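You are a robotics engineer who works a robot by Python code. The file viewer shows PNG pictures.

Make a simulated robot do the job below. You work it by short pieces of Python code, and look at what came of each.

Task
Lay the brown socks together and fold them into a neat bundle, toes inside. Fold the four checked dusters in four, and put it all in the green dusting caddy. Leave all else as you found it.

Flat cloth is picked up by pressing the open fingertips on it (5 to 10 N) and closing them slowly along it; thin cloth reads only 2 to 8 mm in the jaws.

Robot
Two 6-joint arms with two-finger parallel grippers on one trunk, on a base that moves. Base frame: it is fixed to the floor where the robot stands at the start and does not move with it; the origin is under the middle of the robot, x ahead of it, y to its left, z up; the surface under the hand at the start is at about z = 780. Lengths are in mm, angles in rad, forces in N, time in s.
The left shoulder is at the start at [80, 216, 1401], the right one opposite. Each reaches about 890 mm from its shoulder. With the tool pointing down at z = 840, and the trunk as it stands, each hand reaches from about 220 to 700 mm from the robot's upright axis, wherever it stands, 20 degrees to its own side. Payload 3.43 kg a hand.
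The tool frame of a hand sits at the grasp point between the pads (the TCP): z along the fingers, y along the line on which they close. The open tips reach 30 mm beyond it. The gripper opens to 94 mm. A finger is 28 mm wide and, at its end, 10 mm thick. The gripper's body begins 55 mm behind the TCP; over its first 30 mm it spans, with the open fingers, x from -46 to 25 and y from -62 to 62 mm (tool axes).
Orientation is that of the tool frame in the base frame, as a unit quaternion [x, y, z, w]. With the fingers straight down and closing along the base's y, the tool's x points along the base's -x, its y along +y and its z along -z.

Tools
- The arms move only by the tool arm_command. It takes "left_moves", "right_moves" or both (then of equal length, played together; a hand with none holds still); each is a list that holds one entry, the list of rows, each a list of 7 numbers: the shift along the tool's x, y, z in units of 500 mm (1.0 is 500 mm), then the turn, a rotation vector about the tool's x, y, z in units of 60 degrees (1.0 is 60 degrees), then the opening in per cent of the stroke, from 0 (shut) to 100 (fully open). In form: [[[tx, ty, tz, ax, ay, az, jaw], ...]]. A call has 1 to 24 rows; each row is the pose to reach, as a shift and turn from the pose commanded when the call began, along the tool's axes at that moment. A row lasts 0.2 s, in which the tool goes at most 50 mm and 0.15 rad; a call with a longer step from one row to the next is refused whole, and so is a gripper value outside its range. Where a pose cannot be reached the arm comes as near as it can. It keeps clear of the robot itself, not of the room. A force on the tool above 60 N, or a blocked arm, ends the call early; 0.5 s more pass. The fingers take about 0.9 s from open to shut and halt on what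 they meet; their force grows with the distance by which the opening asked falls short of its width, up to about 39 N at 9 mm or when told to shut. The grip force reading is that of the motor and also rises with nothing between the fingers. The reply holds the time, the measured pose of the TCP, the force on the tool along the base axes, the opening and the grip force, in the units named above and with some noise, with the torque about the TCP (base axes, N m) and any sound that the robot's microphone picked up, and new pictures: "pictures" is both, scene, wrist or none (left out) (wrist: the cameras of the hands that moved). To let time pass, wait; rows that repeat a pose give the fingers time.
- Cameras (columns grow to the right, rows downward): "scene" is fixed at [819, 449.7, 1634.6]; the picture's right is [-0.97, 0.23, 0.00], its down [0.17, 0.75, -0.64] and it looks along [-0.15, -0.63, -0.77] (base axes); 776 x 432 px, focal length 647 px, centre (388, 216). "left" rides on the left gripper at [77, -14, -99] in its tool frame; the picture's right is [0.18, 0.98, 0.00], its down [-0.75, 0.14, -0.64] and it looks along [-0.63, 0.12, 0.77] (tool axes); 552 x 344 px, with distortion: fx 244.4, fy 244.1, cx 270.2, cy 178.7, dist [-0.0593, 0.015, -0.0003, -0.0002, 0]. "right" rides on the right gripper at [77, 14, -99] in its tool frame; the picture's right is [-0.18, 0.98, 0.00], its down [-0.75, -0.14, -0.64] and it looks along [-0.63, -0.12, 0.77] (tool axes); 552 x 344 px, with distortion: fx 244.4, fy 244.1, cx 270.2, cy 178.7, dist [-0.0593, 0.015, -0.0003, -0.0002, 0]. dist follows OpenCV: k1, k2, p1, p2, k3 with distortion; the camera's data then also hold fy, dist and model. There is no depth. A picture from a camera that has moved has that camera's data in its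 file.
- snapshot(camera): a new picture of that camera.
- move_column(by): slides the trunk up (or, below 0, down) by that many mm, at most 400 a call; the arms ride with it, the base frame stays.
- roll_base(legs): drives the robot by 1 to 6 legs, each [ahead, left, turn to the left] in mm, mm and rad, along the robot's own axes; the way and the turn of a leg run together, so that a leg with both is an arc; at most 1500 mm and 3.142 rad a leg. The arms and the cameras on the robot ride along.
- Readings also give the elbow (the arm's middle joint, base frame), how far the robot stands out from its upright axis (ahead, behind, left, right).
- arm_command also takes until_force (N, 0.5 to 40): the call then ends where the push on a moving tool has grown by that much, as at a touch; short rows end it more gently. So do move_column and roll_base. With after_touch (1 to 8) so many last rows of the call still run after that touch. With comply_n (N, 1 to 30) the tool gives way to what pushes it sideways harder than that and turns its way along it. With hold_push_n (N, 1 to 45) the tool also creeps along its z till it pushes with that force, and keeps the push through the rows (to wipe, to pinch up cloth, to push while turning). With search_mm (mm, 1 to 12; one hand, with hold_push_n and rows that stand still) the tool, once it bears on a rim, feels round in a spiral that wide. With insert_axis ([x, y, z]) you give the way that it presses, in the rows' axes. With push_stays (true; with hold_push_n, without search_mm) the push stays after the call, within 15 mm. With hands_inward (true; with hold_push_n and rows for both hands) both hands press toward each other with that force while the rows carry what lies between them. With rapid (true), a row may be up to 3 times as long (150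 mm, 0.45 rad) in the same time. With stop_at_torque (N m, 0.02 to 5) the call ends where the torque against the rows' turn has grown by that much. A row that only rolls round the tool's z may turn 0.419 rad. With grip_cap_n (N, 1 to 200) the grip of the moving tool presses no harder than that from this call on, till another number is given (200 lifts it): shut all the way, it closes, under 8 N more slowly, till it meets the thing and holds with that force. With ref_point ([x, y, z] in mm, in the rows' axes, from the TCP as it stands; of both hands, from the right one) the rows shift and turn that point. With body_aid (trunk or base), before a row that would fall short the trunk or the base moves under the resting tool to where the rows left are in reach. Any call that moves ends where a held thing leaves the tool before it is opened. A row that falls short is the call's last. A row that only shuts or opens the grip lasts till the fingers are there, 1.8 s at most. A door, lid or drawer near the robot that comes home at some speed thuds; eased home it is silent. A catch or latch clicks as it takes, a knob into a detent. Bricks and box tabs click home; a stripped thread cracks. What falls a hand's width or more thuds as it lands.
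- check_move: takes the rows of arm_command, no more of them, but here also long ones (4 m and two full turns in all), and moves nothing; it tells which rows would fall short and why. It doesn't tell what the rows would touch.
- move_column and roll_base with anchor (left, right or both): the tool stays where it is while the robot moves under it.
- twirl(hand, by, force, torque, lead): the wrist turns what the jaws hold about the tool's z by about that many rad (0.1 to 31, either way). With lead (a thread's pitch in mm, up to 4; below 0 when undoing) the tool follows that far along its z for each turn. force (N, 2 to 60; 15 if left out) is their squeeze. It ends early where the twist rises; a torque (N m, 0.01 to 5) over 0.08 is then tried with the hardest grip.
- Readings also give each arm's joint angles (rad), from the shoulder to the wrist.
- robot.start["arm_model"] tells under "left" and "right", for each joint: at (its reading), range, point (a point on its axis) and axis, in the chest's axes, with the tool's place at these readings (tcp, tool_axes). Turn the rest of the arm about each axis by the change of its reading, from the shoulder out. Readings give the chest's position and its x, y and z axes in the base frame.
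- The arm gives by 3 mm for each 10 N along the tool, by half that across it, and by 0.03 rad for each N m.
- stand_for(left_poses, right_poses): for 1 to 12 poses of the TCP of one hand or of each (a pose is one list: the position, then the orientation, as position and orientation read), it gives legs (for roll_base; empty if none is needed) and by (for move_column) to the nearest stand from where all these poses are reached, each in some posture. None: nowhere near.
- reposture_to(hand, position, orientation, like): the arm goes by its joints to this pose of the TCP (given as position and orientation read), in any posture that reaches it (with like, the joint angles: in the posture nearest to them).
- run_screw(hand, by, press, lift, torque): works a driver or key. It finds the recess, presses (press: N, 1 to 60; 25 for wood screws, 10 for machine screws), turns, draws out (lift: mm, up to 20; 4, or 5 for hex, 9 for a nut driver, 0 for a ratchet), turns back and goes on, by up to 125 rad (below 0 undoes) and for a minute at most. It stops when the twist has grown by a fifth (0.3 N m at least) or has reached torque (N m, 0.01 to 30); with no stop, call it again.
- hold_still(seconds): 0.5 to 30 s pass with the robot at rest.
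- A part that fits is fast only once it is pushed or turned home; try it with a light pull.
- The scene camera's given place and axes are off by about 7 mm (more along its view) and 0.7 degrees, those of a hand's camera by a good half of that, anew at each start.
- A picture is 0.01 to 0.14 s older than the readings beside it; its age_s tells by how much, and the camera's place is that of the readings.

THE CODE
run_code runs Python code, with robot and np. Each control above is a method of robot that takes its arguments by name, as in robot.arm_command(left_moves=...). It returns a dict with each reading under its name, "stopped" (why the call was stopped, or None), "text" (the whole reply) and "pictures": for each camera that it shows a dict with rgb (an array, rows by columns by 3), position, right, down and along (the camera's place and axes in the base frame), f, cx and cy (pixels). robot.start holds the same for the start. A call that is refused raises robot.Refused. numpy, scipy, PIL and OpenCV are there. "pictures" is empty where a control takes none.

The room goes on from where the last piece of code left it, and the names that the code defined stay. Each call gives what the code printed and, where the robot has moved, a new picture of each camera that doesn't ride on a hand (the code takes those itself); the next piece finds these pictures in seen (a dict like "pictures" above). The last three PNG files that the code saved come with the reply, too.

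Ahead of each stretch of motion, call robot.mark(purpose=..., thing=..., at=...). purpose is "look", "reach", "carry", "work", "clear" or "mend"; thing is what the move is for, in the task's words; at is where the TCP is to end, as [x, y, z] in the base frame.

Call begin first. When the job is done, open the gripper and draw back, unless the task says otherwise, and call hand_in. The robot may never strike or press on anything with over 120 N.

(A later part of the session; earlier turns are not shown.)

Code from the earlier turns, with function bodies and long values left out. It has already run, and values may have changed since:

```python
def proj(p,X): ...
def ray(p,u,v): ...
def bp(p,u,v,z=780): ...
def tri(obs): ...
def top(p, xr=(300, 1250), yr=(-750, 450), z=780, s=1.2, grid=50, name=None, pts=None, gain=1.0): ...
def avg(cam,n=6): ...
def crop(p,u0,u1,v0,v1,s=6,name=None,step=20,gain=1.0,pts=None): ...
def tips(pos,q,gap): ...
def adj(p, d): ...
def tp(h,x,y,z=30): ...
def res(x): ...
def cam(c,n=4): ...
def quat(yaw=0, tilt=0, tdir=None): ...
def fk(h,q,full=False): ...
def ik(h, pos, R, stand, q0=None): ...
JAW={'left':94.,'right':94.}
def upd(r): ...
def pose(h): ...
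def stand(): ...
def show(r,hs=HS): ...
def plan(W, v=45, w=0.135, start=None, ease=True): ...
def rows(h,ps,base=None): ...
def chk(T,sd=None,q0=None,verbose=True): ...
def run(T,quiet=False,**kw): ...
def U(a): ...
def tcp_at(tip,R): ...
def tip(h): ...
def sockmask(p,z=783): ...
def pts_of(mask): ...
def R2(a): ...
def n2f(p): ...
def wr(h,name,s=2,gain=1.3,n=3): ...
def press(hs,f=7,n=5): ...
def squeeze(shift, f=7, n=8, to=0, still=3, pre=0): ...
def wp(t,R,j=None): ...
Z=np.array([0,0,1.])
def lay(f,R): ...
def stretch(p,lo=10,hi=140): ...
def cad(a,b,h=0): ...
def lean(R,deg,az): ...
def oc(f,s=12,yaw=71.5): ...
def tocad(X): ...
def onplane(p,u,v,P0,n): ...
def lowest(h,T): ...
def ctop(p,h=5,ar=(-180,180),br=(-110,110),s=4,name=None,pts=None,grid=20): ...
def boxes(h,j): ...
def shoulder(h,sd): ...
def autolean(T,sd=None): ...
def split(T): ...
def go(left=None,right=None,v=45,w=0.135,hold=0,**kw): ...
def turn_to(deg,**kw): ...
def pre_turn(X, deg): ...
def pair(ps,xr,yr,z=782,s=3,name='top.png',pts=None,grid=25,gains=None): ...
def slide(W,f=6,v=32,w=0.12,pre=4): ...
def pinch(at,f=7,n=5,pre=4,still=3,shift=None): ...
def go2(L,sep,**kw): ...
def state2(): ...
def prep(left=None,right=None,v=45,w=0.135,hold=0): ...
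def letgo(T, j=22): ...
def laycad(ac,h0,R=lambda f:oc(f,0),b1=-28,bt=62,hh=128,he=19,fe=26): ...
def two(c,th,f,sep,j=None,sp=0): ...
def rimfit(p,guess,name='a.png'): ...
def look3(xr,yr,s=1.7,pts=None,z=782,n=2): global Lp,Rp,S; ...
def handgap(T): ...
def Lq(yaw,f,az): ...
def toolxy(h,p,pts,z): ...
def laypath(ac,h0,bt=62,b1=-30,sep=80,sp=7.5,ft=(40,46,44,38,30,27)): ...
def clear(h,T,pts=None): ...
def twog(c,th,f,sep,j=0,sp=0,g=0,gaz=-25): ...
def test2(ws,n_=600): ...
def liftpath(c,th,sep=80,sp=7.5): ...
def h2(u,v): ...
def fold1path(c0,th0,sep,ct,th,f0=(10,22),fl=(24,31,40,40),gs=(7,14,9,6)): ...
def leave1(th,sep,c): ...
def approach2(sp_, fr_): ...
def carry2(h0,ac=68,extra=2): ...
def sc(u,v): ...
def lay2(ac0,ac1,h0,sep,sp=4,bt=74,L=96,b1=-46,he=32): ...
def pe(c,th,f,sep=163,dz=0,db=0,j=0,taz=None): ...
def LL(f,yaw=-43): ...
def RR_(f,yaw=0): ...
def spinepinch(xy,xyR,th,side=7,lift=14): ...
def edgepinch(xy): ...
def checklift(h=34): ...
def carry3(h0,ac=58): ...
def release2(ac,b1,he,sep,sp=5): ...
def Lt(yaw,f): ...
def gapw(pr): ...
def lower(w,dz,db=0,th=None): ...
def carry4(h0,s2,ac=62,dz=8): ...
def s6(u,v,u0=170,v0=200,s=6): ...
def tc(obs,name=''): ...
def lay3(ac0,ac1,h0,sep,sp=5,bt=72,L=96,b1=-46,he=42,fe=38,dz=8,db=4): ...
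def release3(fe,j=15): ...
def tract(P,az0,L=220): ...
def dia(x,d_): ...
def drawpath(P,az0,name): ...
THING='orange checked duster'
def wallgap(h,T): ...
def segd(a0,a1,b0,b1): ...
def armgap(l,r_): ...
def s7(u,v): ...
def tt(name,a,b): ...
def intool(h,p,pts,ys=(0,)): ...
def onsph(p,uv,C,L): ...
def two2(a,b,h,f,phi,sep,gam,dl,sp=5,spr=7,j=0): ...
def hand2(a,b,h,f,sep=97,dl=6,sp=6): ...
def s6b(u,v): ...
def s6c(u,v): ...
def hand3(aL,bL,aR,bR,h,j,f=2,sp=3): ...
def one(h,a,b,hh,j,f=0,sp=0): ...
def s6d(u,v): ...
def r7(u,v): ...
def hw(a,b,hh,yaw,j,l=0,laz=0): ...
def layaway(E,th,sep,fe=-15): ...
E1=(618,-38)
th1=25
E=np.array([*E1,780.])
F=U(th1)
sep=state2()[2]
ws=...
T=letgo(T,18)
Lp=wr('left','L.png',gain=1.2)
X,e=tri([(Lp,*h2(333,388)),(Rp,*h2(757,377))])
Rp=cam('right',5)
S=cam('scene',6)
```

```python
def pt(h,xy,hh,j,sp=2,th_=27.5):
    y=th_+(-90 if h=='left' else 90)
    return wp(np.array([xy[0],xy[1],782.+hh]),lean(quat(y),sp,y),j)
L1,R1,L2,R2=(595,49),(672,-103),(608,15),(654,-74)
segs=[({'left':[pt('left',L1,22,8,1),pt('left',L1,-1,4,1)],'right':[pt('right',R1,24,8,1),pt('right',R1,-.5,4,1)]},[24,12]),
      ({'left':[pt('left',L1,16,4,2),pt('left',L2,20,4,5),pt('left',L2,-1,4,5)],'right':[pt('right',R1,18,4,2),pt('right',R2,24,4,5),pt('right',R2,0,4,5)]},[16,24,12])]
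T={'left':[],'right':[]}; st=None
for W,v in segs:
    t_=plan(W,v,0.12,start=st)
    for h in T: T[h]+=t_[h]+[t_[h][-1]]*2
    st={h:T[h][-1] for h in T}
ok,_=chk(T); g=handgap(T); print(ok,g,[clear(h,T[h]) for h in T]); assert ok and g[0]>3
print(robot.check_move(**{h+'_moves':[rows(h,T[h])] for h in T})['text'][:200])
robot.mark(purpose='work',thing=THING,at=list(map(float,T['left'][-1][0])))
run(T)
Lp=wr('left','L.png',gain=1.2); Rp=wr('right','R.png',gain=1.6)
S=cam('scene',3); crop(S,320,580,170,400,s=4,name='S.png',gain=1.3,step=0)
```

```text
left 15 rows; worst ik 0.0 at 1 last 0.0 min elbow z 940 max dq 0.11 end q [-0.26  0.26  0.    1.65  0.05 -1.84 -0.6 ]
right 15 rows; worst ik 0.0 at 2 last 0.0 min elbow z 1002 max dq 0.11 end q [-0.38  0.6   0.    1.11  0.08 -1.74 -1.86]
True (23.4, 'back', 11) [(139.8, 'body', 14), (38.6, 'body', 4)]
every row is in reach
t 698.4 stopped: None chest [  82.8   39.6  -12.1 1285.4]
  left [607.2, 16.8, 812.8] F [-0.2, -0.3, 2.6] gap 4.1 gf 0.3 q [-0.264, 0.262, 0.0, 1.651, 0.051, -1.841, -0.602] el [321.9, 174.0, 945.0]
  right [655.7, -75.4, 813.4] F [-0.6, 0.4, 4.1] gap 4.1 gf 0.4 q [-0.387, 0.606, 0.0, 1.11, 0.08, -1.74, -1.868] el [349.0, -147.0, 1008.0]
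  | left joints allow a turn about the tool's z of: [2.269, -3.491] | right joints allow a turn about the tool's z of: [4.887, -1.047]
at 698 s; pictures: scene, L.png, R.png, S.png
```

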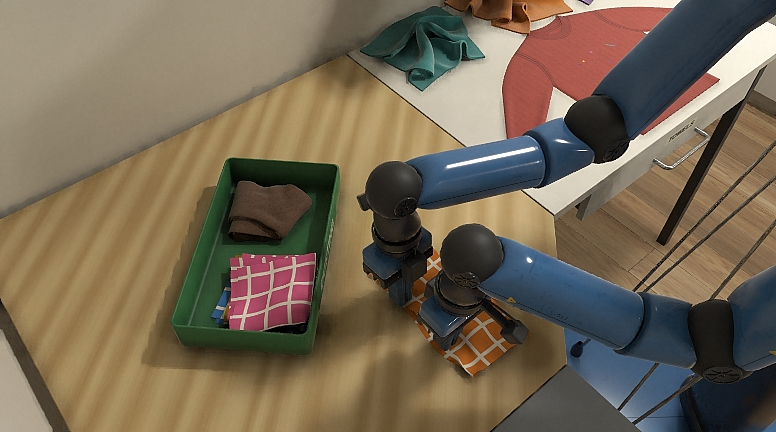

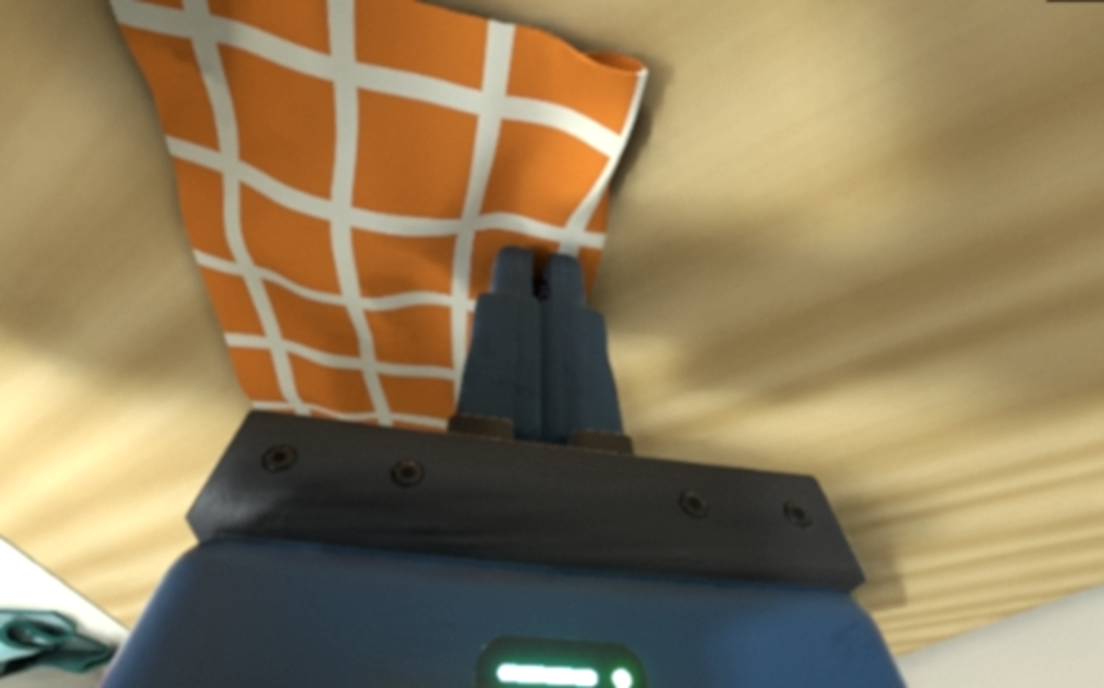

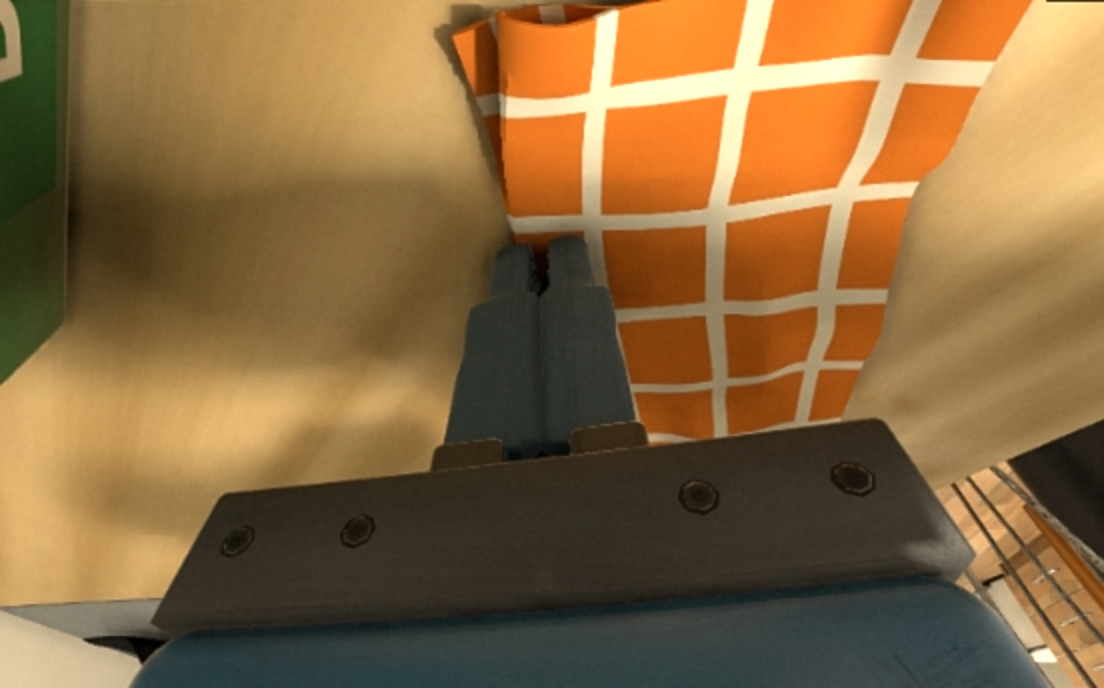

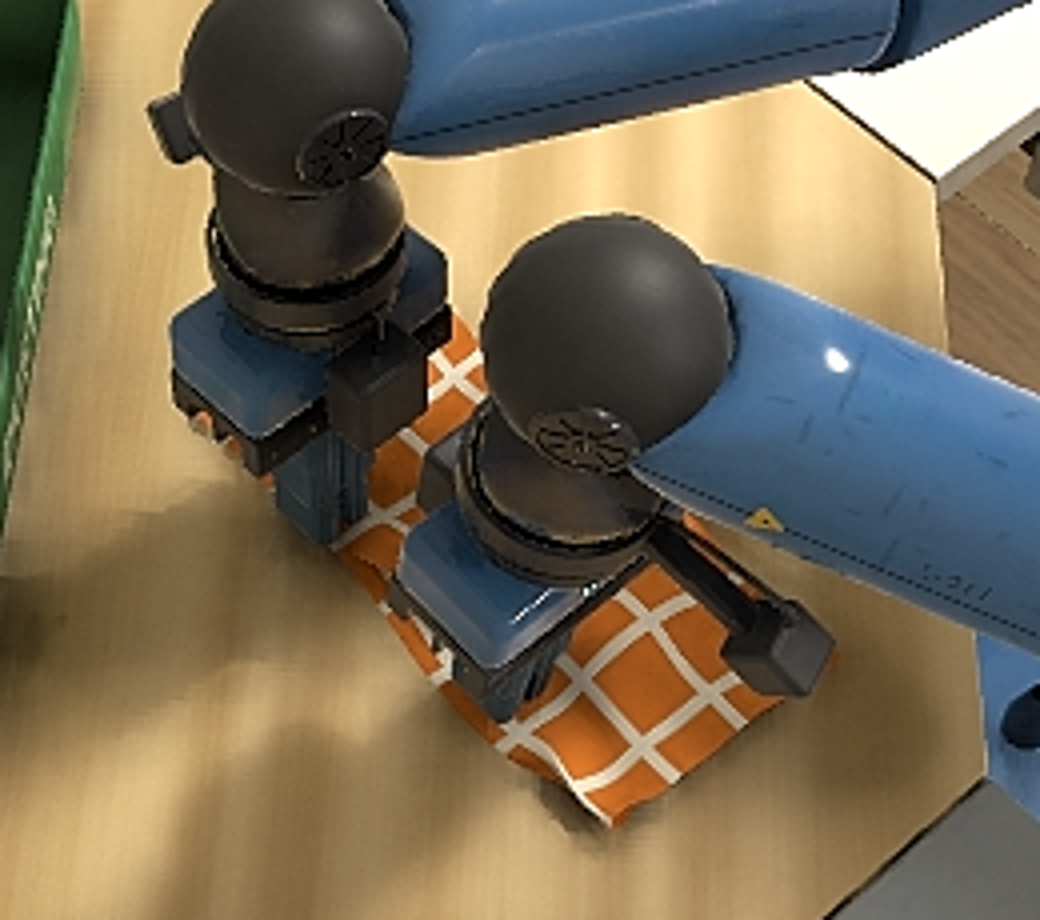

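```python
sp_=np.array([640,-27,780.]); fr_=np.array([534,-73,780.]); d2=(fr_-sp_)/np.linalg.norm(fr_-sp_); th2=np.degrees(np.arctan2(d2[1],d2[0]))+90; print(th2)
a=sp_+10*d2; b=sp_+108*d2
w=[twog([631,-29,806],26,0,106,10,5),twog([614,-42,822],-20,2,112,30,4),twog([590,-49,816],-58,0,106,42,3)]
T=prep(left=[x[0] for x in w]+[wp(a+22*Z,lean(quat(th2-90),1.5,th2-90),42)],right=[x[1] for x in w]+[wp(b+26*Z,lean(quat(th2+90),3,th2+90),46)],v=[20,40,40,20],w=0.14)
g=handgap(T); print(g,[armgap(T['left'][i],T['right'][i])[0] for i in range(0,len(T['left']),3)]); assert g[0]>4
robot.mark(purpose='reach',thing=THING,at=list(map(float,T['left'][-1][0])))
run(T)
Lp=wr('left','L.png',gain=1.2); Rp=wr('right','R.png',gain=1.6)
S=cam('scene',3); crop(S,320,580,170,400,s=4,name='S.png',gain=1.3,step=0)
```

```text
-66.54097591853844
Traceback (most recent call last):
  File "code41", line 3, in prep
    T=_prep0(left,right,v,w,hold)
  File "code31", line 35, in prep
    T=split(autolean(plan(W,v,w)))
            ~~~~~~~~^^^^^^^^^^^^^
  File "code31", line 7, in autolean
    sh=shoulder(h,sd); q=np.array(ST[h+'_joint angles']); need=[]
  File "code31", line 3, in shoulder
    a=np.radians(sd[2]); return np.r_[np.array(sd[:2])+R2(a)@[80,216 if h=='left' else -216],sd[3]]
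                                                       ~~^^^
TypeError: 'tuple' object is not callable
at 698 s; pictures: none, as the robot has not moved
```

```python
def R2(a): return np.array([[np.cos(a),-np.sin(a)],[np.sin(a),np.cos(a)]])
import types,dis
def gl(co):
    s={i.argval for i in dis.get_instructions(co) if i.opname=='LOAD_GLOBAL'}
    for k in co.co_consts:
        if isinstance(k,types.CodeType): s|=gl(k)
    return s
mine={'L','Rw','L1','R1','L2','P','A','W','F','E','E1','F1','a','b','w','c','X','e','g','p','R','r','T','TT','st','t_','segs','ws','XL','XR','bL','bR','l4','r4','sep','th0','th1','th2','sp_','fr_','d2','d','t2','pt','hw','r7','n','u','v','q','f','h','j0','ps','ok','uv','fe','th_','layaway'}
for k,fn in list(globals().items()):
    if isinstance(fn,types.FunctionType) and fn.__code__.co_filename.startswith('code'):
        x=gl(fn.__code__)&mine
        if x: print(k,x)
print(shoulder('left',stand()))
```

```text
tp {'st'}
sockmask {'XR'}
pts_of {'XR'}
layaway {'th0', 'c'}
[ 206.16  234.12 1285.4 ]
at 698 s; pictures: none, as the robot has not moved
```

```python
a=sp_+10*d2; b=sp_+108*d2
w=[twog([631,-29,806],26,0,106,10,5),twog([614,-42,822],-20,2,112,30,4),twog([590,-49,816],-58,0,106,42,3)]
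T=prep(left=[x[0] for x in w]+[wp(a+22*Z,lean(quat(th2-90),1.5,th2-90),42)],right=[x[1] for x in w]+[wp(b+26*Z,lean(quat(th2+90),3,th2+90),46)],v=[20,40,40,20],w=0.14)
g=handgap(T); print(g,[armgap(T['left'][i],T['right'][i])[0] for i in range(0,len(T['left']),3)]); assert g[0]>4
robot.mark(purpose='reach',thing=THING,at=list(map(float,T['left'][-1][0])))
run(T)
Lp=wr('left','L.png',gain=1.2); Rp=wr('right','R.png',gain=1.6)
S=cam('scene',3); crop(S,320,580,170,400,s=4,name='S.png',gain=1.3,step=0)
```

```text
left 14 rows; worst ik 0.0 at 13 last 0.0 min elbow z 946 max dq 0.14 end q [-0.34  0.45  0.    1.43  0.02 -1.9  -2.18]
right 14 rows; worst ik 0.0 at 9 last 0.0 min elbow z 943 max dq 0.15 end q [-0.48  0.25  0.    1.75  0.01 -1.94 -0.14]
   left rim (98.2, 'cam', 13) low (860.2, 'carr', 0)
   right rim (62.7, 'body', 0) low (860.6, 'carr', 0)
(10.4, 'wrist', 13) [108, 110, 115, 114, 104]
t 701.7 stopped: None chest [  83.5   39.5  -12.1 1285.2]
  left [631.2, -30.2, 830.3] F [0.6, -0.5, -0.3] gap 42.2 gf 0.0 q [-0.339, 0.445, 0.0, 1.435, 0.019, -1.895, -2.182] el [368.0, 135.0, 974.0]
  right [539.6, -70.6, 834.0] F [-2.3, 0.3, -0.4] gap 44.9 gf 0.1 q [-0.48, 0.248, 0.0, 1.744, 0.003, -1.948, -0.136] el [237.0, -155.0, 943.0]
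  | left joints allow a turn about the tool's z of: [0.698, -5.061] | right joints allow a turn about the tool's z of: [1.396, -2.793]
at 702 s; pictures: scene, L.png, R.png, S.png
```

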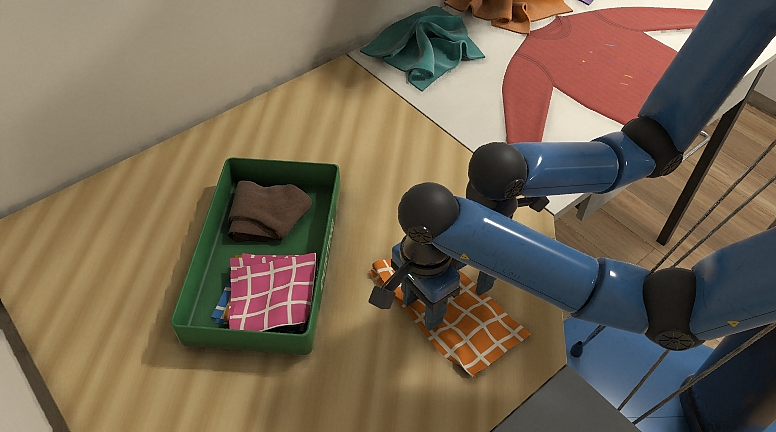

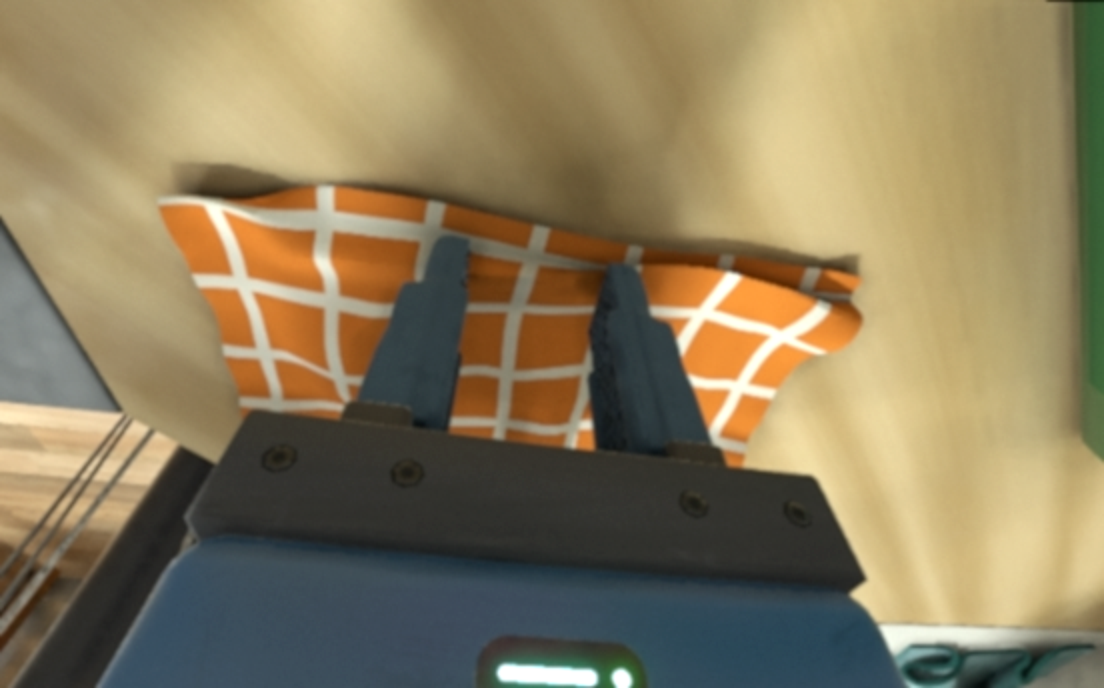

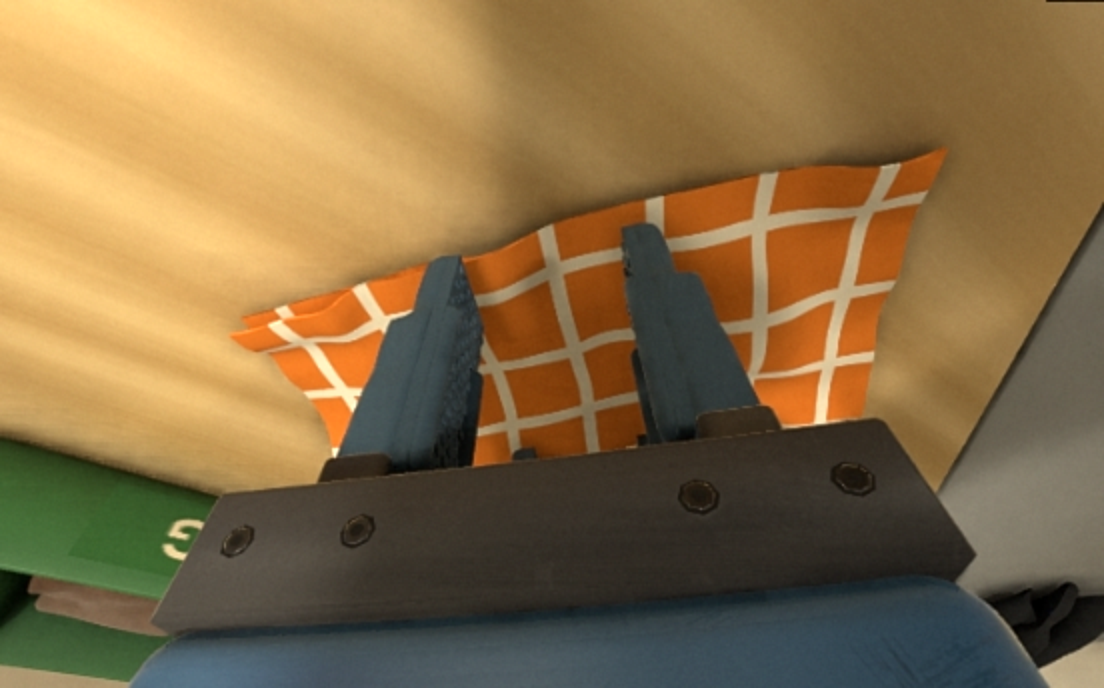

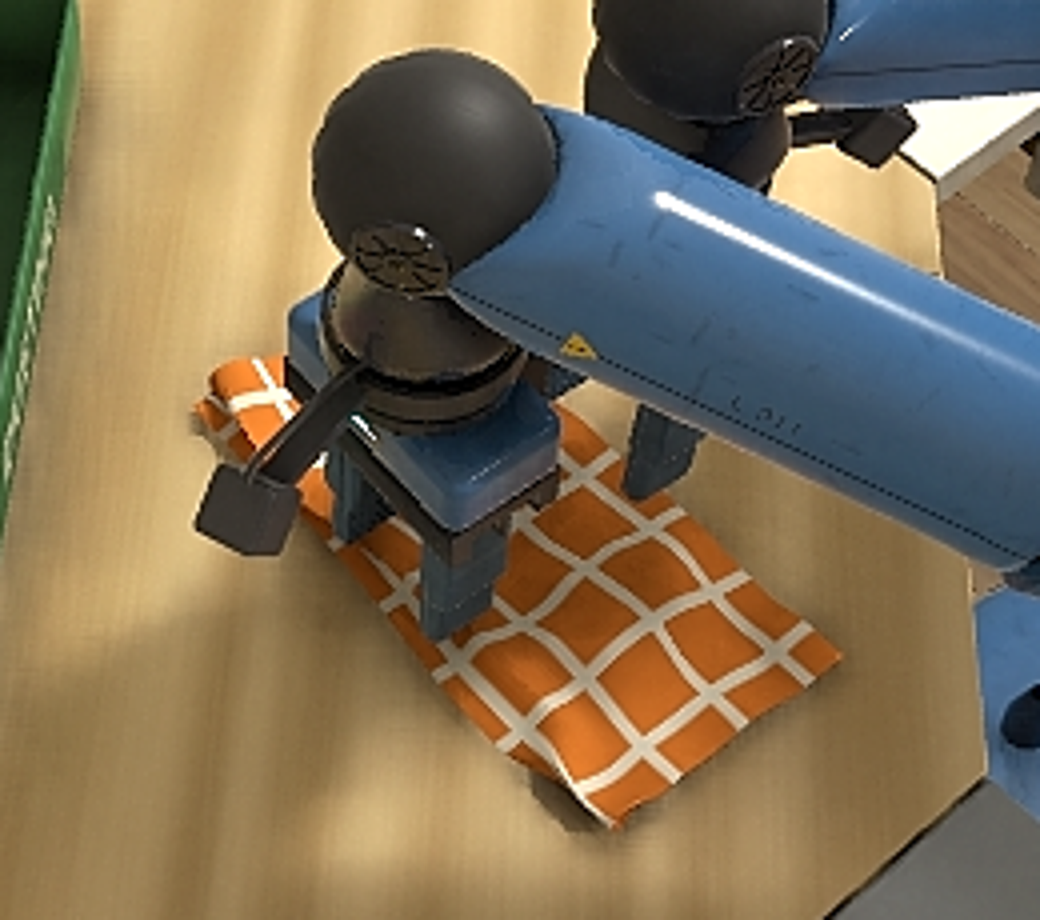

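```python
Lp=cam('left',5); Rp=cam('right',5)
F2=U(th2); D2=-U(th2+90); O2=np.array([640,-27,780.])
def loc(X): X=np.array(X)-O2; return np.array([X@D2,X@F2,X[2]]).round(1)
def glob(x,y,z=0): return O2+x*D2+y*F2+z*Z
for n,(u,v) in dict(sp4=(542,226),x4_4=(533,258),x4_5=(516,308),x4_6=(506,374),sp3=(436,202),sp5=(636,247),endN=(158,200),endF=(858,277),spB2=(325,187),spA2=(727,256)).items(): print('L',n,[loc(bp(Lp,*h2(u,v),z)) for z in (784,790)])
for n,(u,v) in dict(fr4=(544,228),x4_7=(554,270),x4_6=(574,350),x4_5=(588,407),frB3=(654,198),xA3_6=(494,368),topN=(947,149),topF=(230,334),botF=(243,320)).items(): print('R',n,[loc(bp(Rp,*h2(u,v),z)) for z in (784,790)])
print(loc(tip('left')),loc(tip('right')))
crop(Lp,190,360,80,230,s=6,name='L.png',gain=1.3,step=0); crop(Rp,190,360,80,240,s=6,name='R.png',gain=1.5,step=0)
```

```text
L sp4 [array([-4.5,  0.5,  4. ]), array([-7.4, -0. , 10. ])]
L x4_4 [array([ 7.7, -0.4,  4. ]), array([ 4.3, -0.9, 10. ])]
L x4_5 [array([29.6, -3.1,  4. ]), array([25.3, -3.4, 10. ])]
L x4_6 [array([63.8, -2.3,  4. ]), array([58.1, -2.7, 10. ])]
L sp3 [array([ -6.6, -34.1,   4. ]), array([ -9.5, -33.2,  10. ])]
L sp5 [array([-2.9, 33. ,  4. ]), array([-5.8, 31.2, 10. ])]
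L endN [array([   7.9, -124.4,    4. ]), array([   4.5, -119.8,   10. ])]
L endF [array([ -6.8, 115. ,   4. ]), array([ -9.7, 109.9,  10. ])]
L spB2 [array([ -5.6, -69. ,   4. ]), array([ -8.5, -66.6,  10. ])]
L spA2 [array([-5.5, 64.8,  4. ]), array([-8.4, 61.7, 10. ])]
R fr4 [array([115.1,  -0.3,   4. ]), array([118.2,  -0.8,  10. ])]
R x4_7 [array([99.1, -0.8,  4. ]), array([102.8,  -1.3,  10. ])]
R x4_6 [array([61.7, -2.2,  4. ]), array([67. , -2.7, 10. ])]
R x4_5 [array([27.5, -3.5,  4. ]), array([34.2, -3.9, 10. ])]
R frB3 [array([118.8, -35.3,   4. ]), array([121.8, -34.4,  10. ])]
R xA3_6 [array([58.3, 30.8,  4. ]), array([63.7, 29. , 10. ])]
R topN [array([ 119.1, -121.9,    4. ]), array([ 122. , -117.3,   10. ])]
R topF [array([ 95.4, 126.2,   4. ]), array([ 99.3, 120.4,  10. ])]
R botF [array([100.5, 117.1,   4. ]), array([104.2, 111.7,  10. ])]
[10.1 -0.6 20.3] [108.1   0.1  24. ]
at 702 s; pictures: L.png, R.png
```

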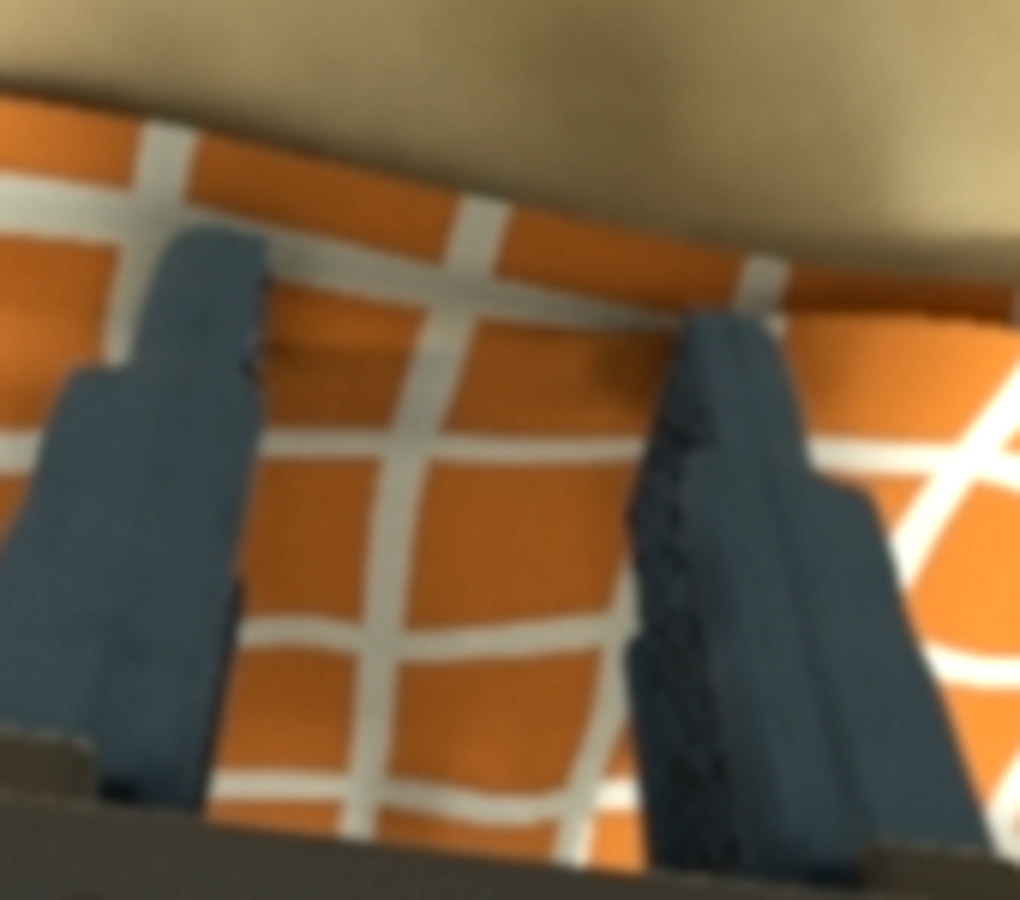

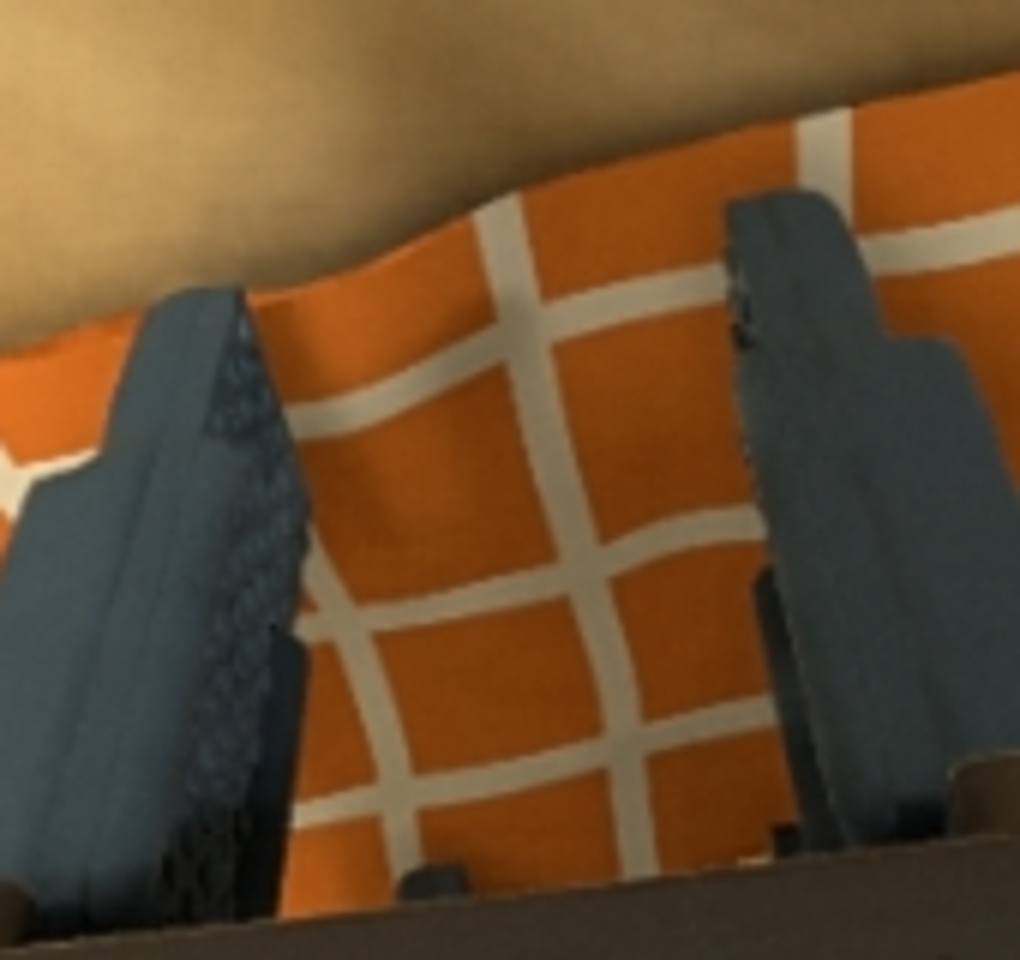

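```python
xy=glob(8,-0.5)
robot.mark(purpose='work',thing=THING,at=[float(xy[0]),float(xy[1]),812.])
p,R=pose('left'); X=np.array([xy[0],xy[1],816.]); j0=JAW['left']
ps=[(X+(p[2]-816)*.6*Z,R,j0),(X+3*Z,R,j0)]+[(X,R,j0)]*3+[(X,R,j) for j in np.linspace(j0,14,5)[1:]]+[(X,R,0)]*4
r=upd(robot.arm_command(left_moves=[rows('left',ps)],hold_push_n=9)); JAW['left']=0; show(r,['left'])
Lp=wr('left','L.png',gain=1.2); Rp=wr('right','R.png',gain=1.6)
S=cam('scene',3); crop(S,320,580,170,400,s=4,name='S.png',gain=1.3,step=0)
```

```text
t 709.8 stopped: None chest [  82.5   39.4  -12.1 1285.2]
  left [633.2, -30.9, 812.7] F [1.4, -1.6, 8.2] gap 8.5 gf 13.6 q [-0.335, 0.436, 0.0, 1.391, 0.024, -1.834, -2.185] el [366.0, 137.0, 973.0]
  | left joints allow a turn about the tool's z of: [0.698, -5.061]
at 710 s; pictures: scene, L.png, R.png, S.png
```

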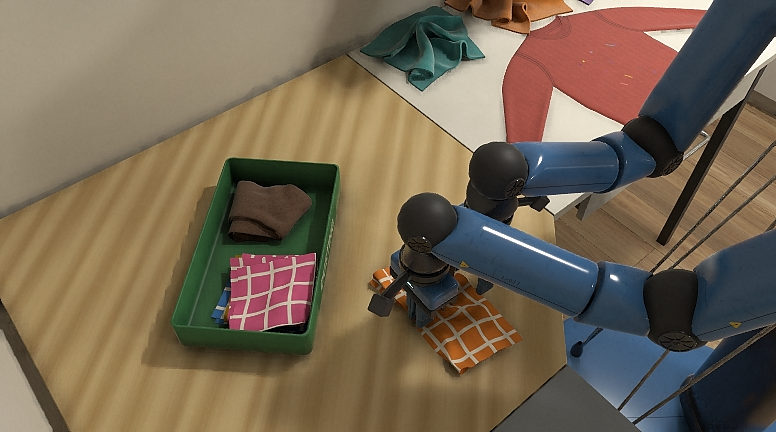

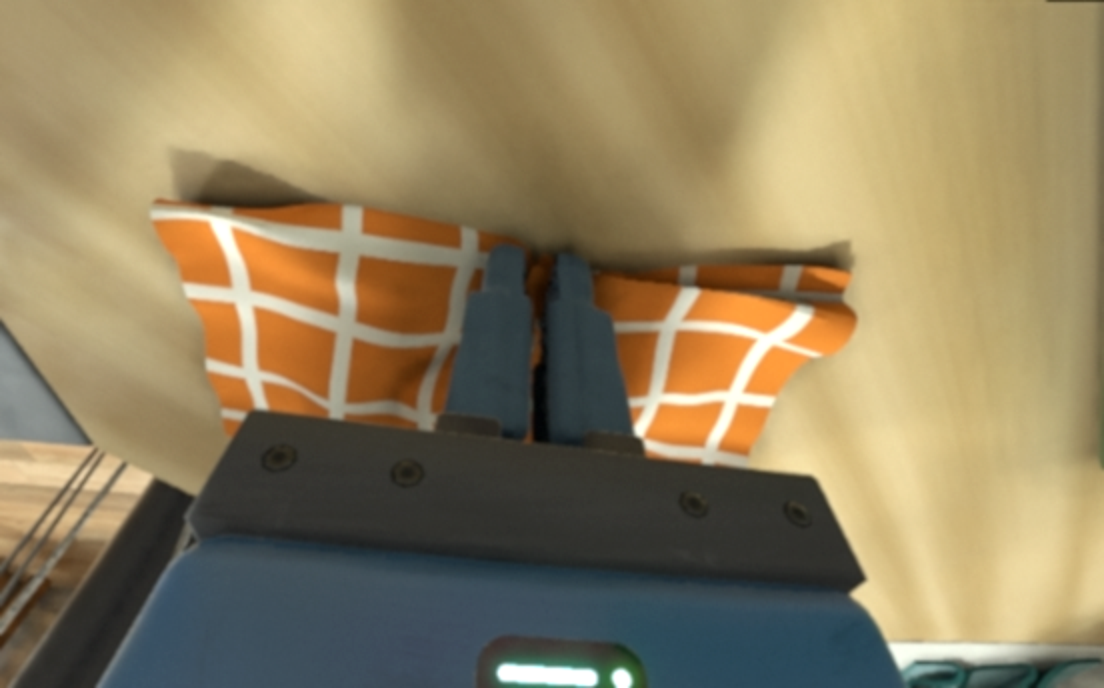

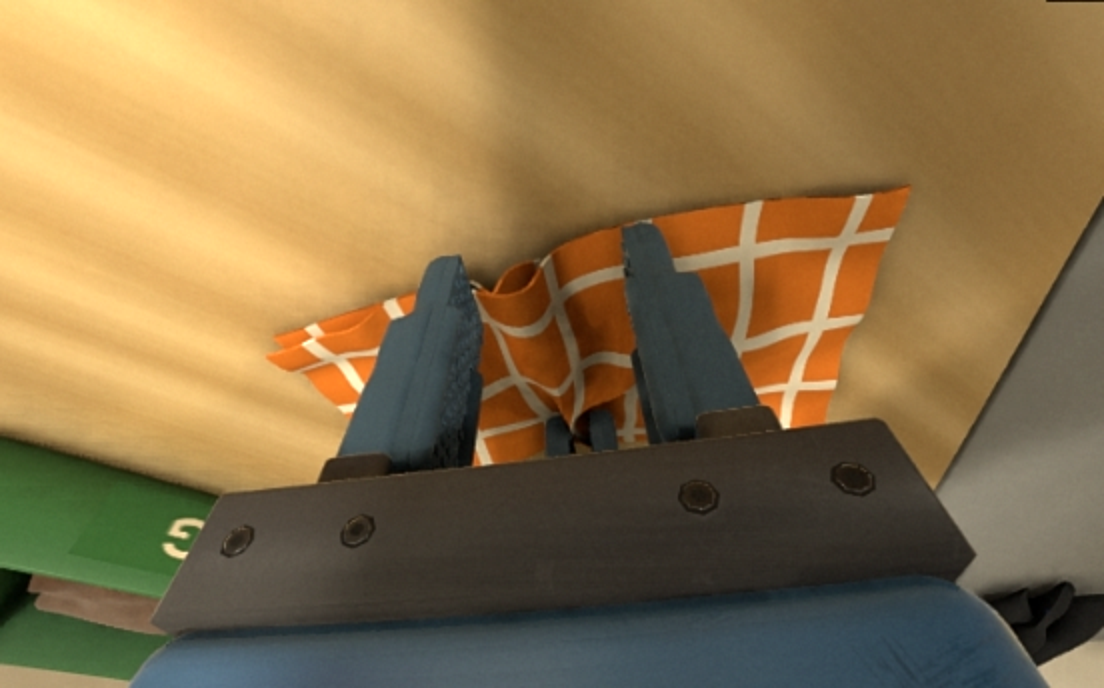

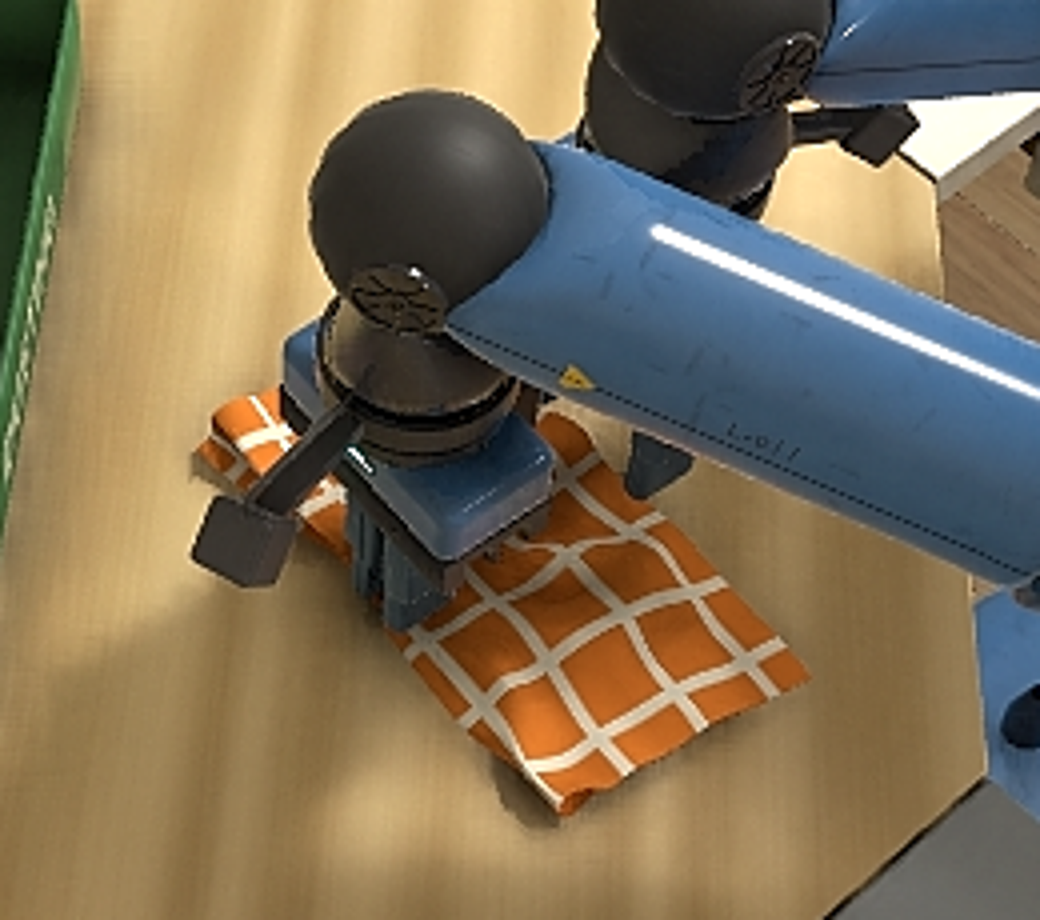

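```python
Lp=cam('left',5); Rp=cam('right',5)
for n,(u,v) in dict(spB3=(470,228),spB2=(352,206),spB1=(222,210),spA2=(687,267),spA1=(793,266),endN=(152,205),endF=(850,272),xB3=(447,340),xA2=(667,328)).items(): print('L',n,[loc(bp(Lp,*h2(u,v),z)) for z in (784,790)])
for n,(u,v) in dict(fr4=(545,260),x4_7=(556,297),x4_6=(576,367),frB3=(643,221),frB2=(752,202),frA3=(474,283),xA3_7=(488,316),xA3_6=(518,378),frA2=(390,300),topN=(909,186),topF=(266,357),botF=(275,336)).items(): print('R',n,[loc(bp(Rp,*h2(u,v),z)) for z in (784,790)])
print(loc(tip('left')),loc(tip('right')))
crop(Lp,210,350,100,230,s=7,name='L.png',gain=1.5,step=0); crop(Rp,200,340,100,240,s=7,name='R.png',gain=1.7,step=0)
```

```text
L spB3 [array([-10.6, -19.6,   4. ]), array([-13.7, -19.2,  10. ])]
L spB2 [array([-11.7, -53. ,   4. ]), array([-14.7, -51.1,  10. ])]
L spB1 [array([ -4.4, -90.4,   4. ]), array([ -7.7, -86.8,  10. ])]
L spA2 [array([-9.5, 47.2,  4. ]), array([-12.6,  44.5,  10. ])]
L spA1 [array([-16. ,  79.7,   4. ]), array([-18.9,  75.6,  10. ])]
L endN [array([  -2.7, -110.5,    4. ]), array([  -6.1, -105.9,   10. ])]
L endF [array([-17.5,  99. ,   4. ]), array([-20.3,  93.9,  10. ])]
L xB3 [array([ 32.8, -23.8,   4. ]), array([ 27.7, -23.2,  10. ])]
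L xA2 [array([14.3, 49.2,  4. ]), array([10.1, 46.5, 10. ])]
R fr4 [array([103.8,   1.5,   4. ]), array([107.3,   0.9,  10. ])]
R x4_7 [array([88. ,  0.3,  4. ]), array([92.3, -0.2, 10. ])]
R x4_6 [array([52.4, -1.9,  4. ]), array([58.1, -2.3, 10. ])]
R frB3 [array([112. , -31.8,   4. ]), array([115.3, -31. ,  10. ])]
R frB2 [array([112.4, -65.9,   4. ]), array([115.6, -63.6,  10. ])]
R frA3 [array([99.4, 27.4,  4. ]), array([103.2,  25.8,  10. ])]
R xA3_7 [array([84.4, 26.4,  4. ]), array([88.8, 24.7, 10. ])]
R xA3_6 [array([50.7, 22.5,  4. ]), array([56.6, 21. , 10. ])]
R frA2 [array([98.2, 59.1,  4. ]), array([102. ,  56.1,  10. ])]
R topN [array([ 109.4, -114.5,    4. ]), array([ 112.7, -110.2,   10. ])]
R topF [array([ 81.6, 119.4,   4. ]), array([ 86.2, 113.9,  10. ])]
R botF [array([ 91. , 109.7,   4. ]), array([ 95.1, 104.6,  10. ])]
[8.4 1.1 2.7] [108.8  -0.1  24.7]
at 710 s; pictures: L.png, R.png
```

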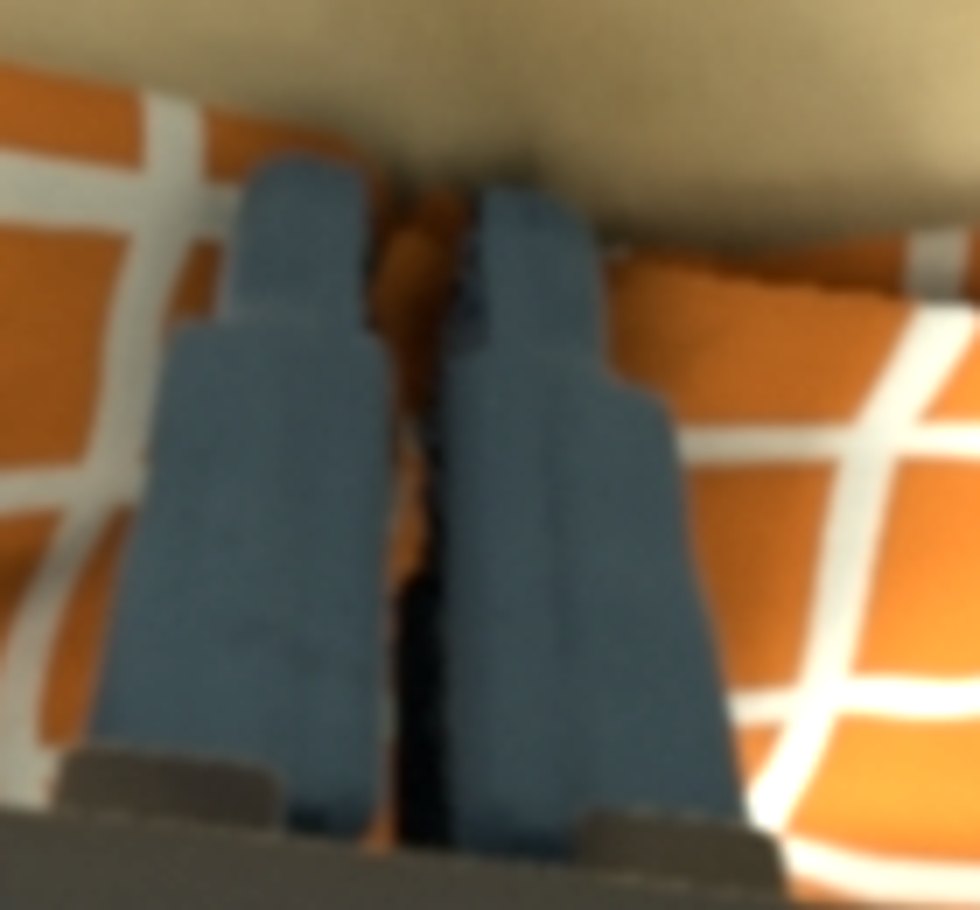

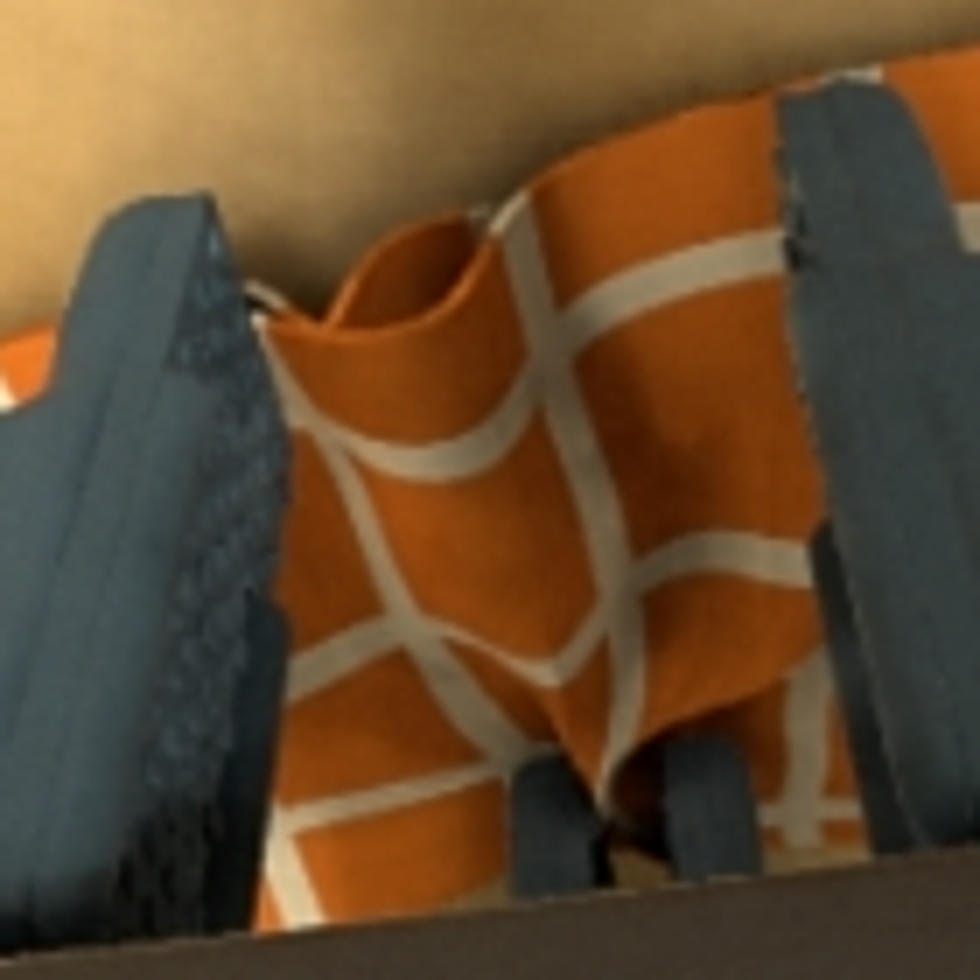

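```python
tl=tip('left')
RL=lambda s: lean(quat(th2-90),s,th2-90); RR=lambda s: lean(quat(th2+90),s,th2+90)
T=prep(left=[wp(tl+9*Z,RL(6),0),wp(tl+16*Z,RL(9),0)],right=[wp(glob(100,-1,22),RR(2),44),wp(glob(94,-2,17),RR(1),44)],v=12)
g=handgap(T); print(g); assert g[0]>3
robot.mark(purpose='work',thing=THING,at=list(map(float,T['right'][-1][0])))
run(T)
Lp=wr('left','L.png',gain=1.2); Rp=wr('right','R0.png',gain=1.6); crop(Rp,190,350,80,240,s=6,name='R.png',gain=1.7,step=0)
```

```text
left 3 rows; worst ik 0.0 at 0 last 0.0 min elbow z 977 max dq 0.06 end q [-0.29  0.51  0.    1.32  0.13 -1.92 -2.2 ]
right 3 rows; worst ik 0.0 at 0 last 0.0 min elbow z 945 max dq 0.05 end q [-0.49  0.3   0.    1.65  0.   -1.93 -0.13]
   left rim (77.2, 'cam', 2) low (854.0, 'carr', 0)
   right rim (166.5, 'body', 2) low (864.6, 'carr', 2)
(9.9, 'back', 2)
t 711.5 stopped: None chest [  83.5   39.4  -12.1 1285.2]
  left [636.3, -28.9, 823.6] F [1.0, 0.2, 0.0] gap 2.7 gf 39.2 q [-0.29, 0.501, 0.0, 1.312, 0.127, -1.916, -2.192] el [388.0, 134.0, 985.0]
  right [552.5, -63.0, 826.7] F [-2.8, 1.1, -0.3] gap 43.9 gf 0.1 q [-0.489, 0.293, 0.0, 1.655, 0.003, -1.927, -0.127] el [251.0, -150.0, 949.0]
  | left joints allow a turn about the tool's z of: [0.698, -2.443] | right joints allow a turn about the tool's z of: [2.618, -2.793]
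at 712 s; pictures: scene, L.png, R0.png, R.png
```

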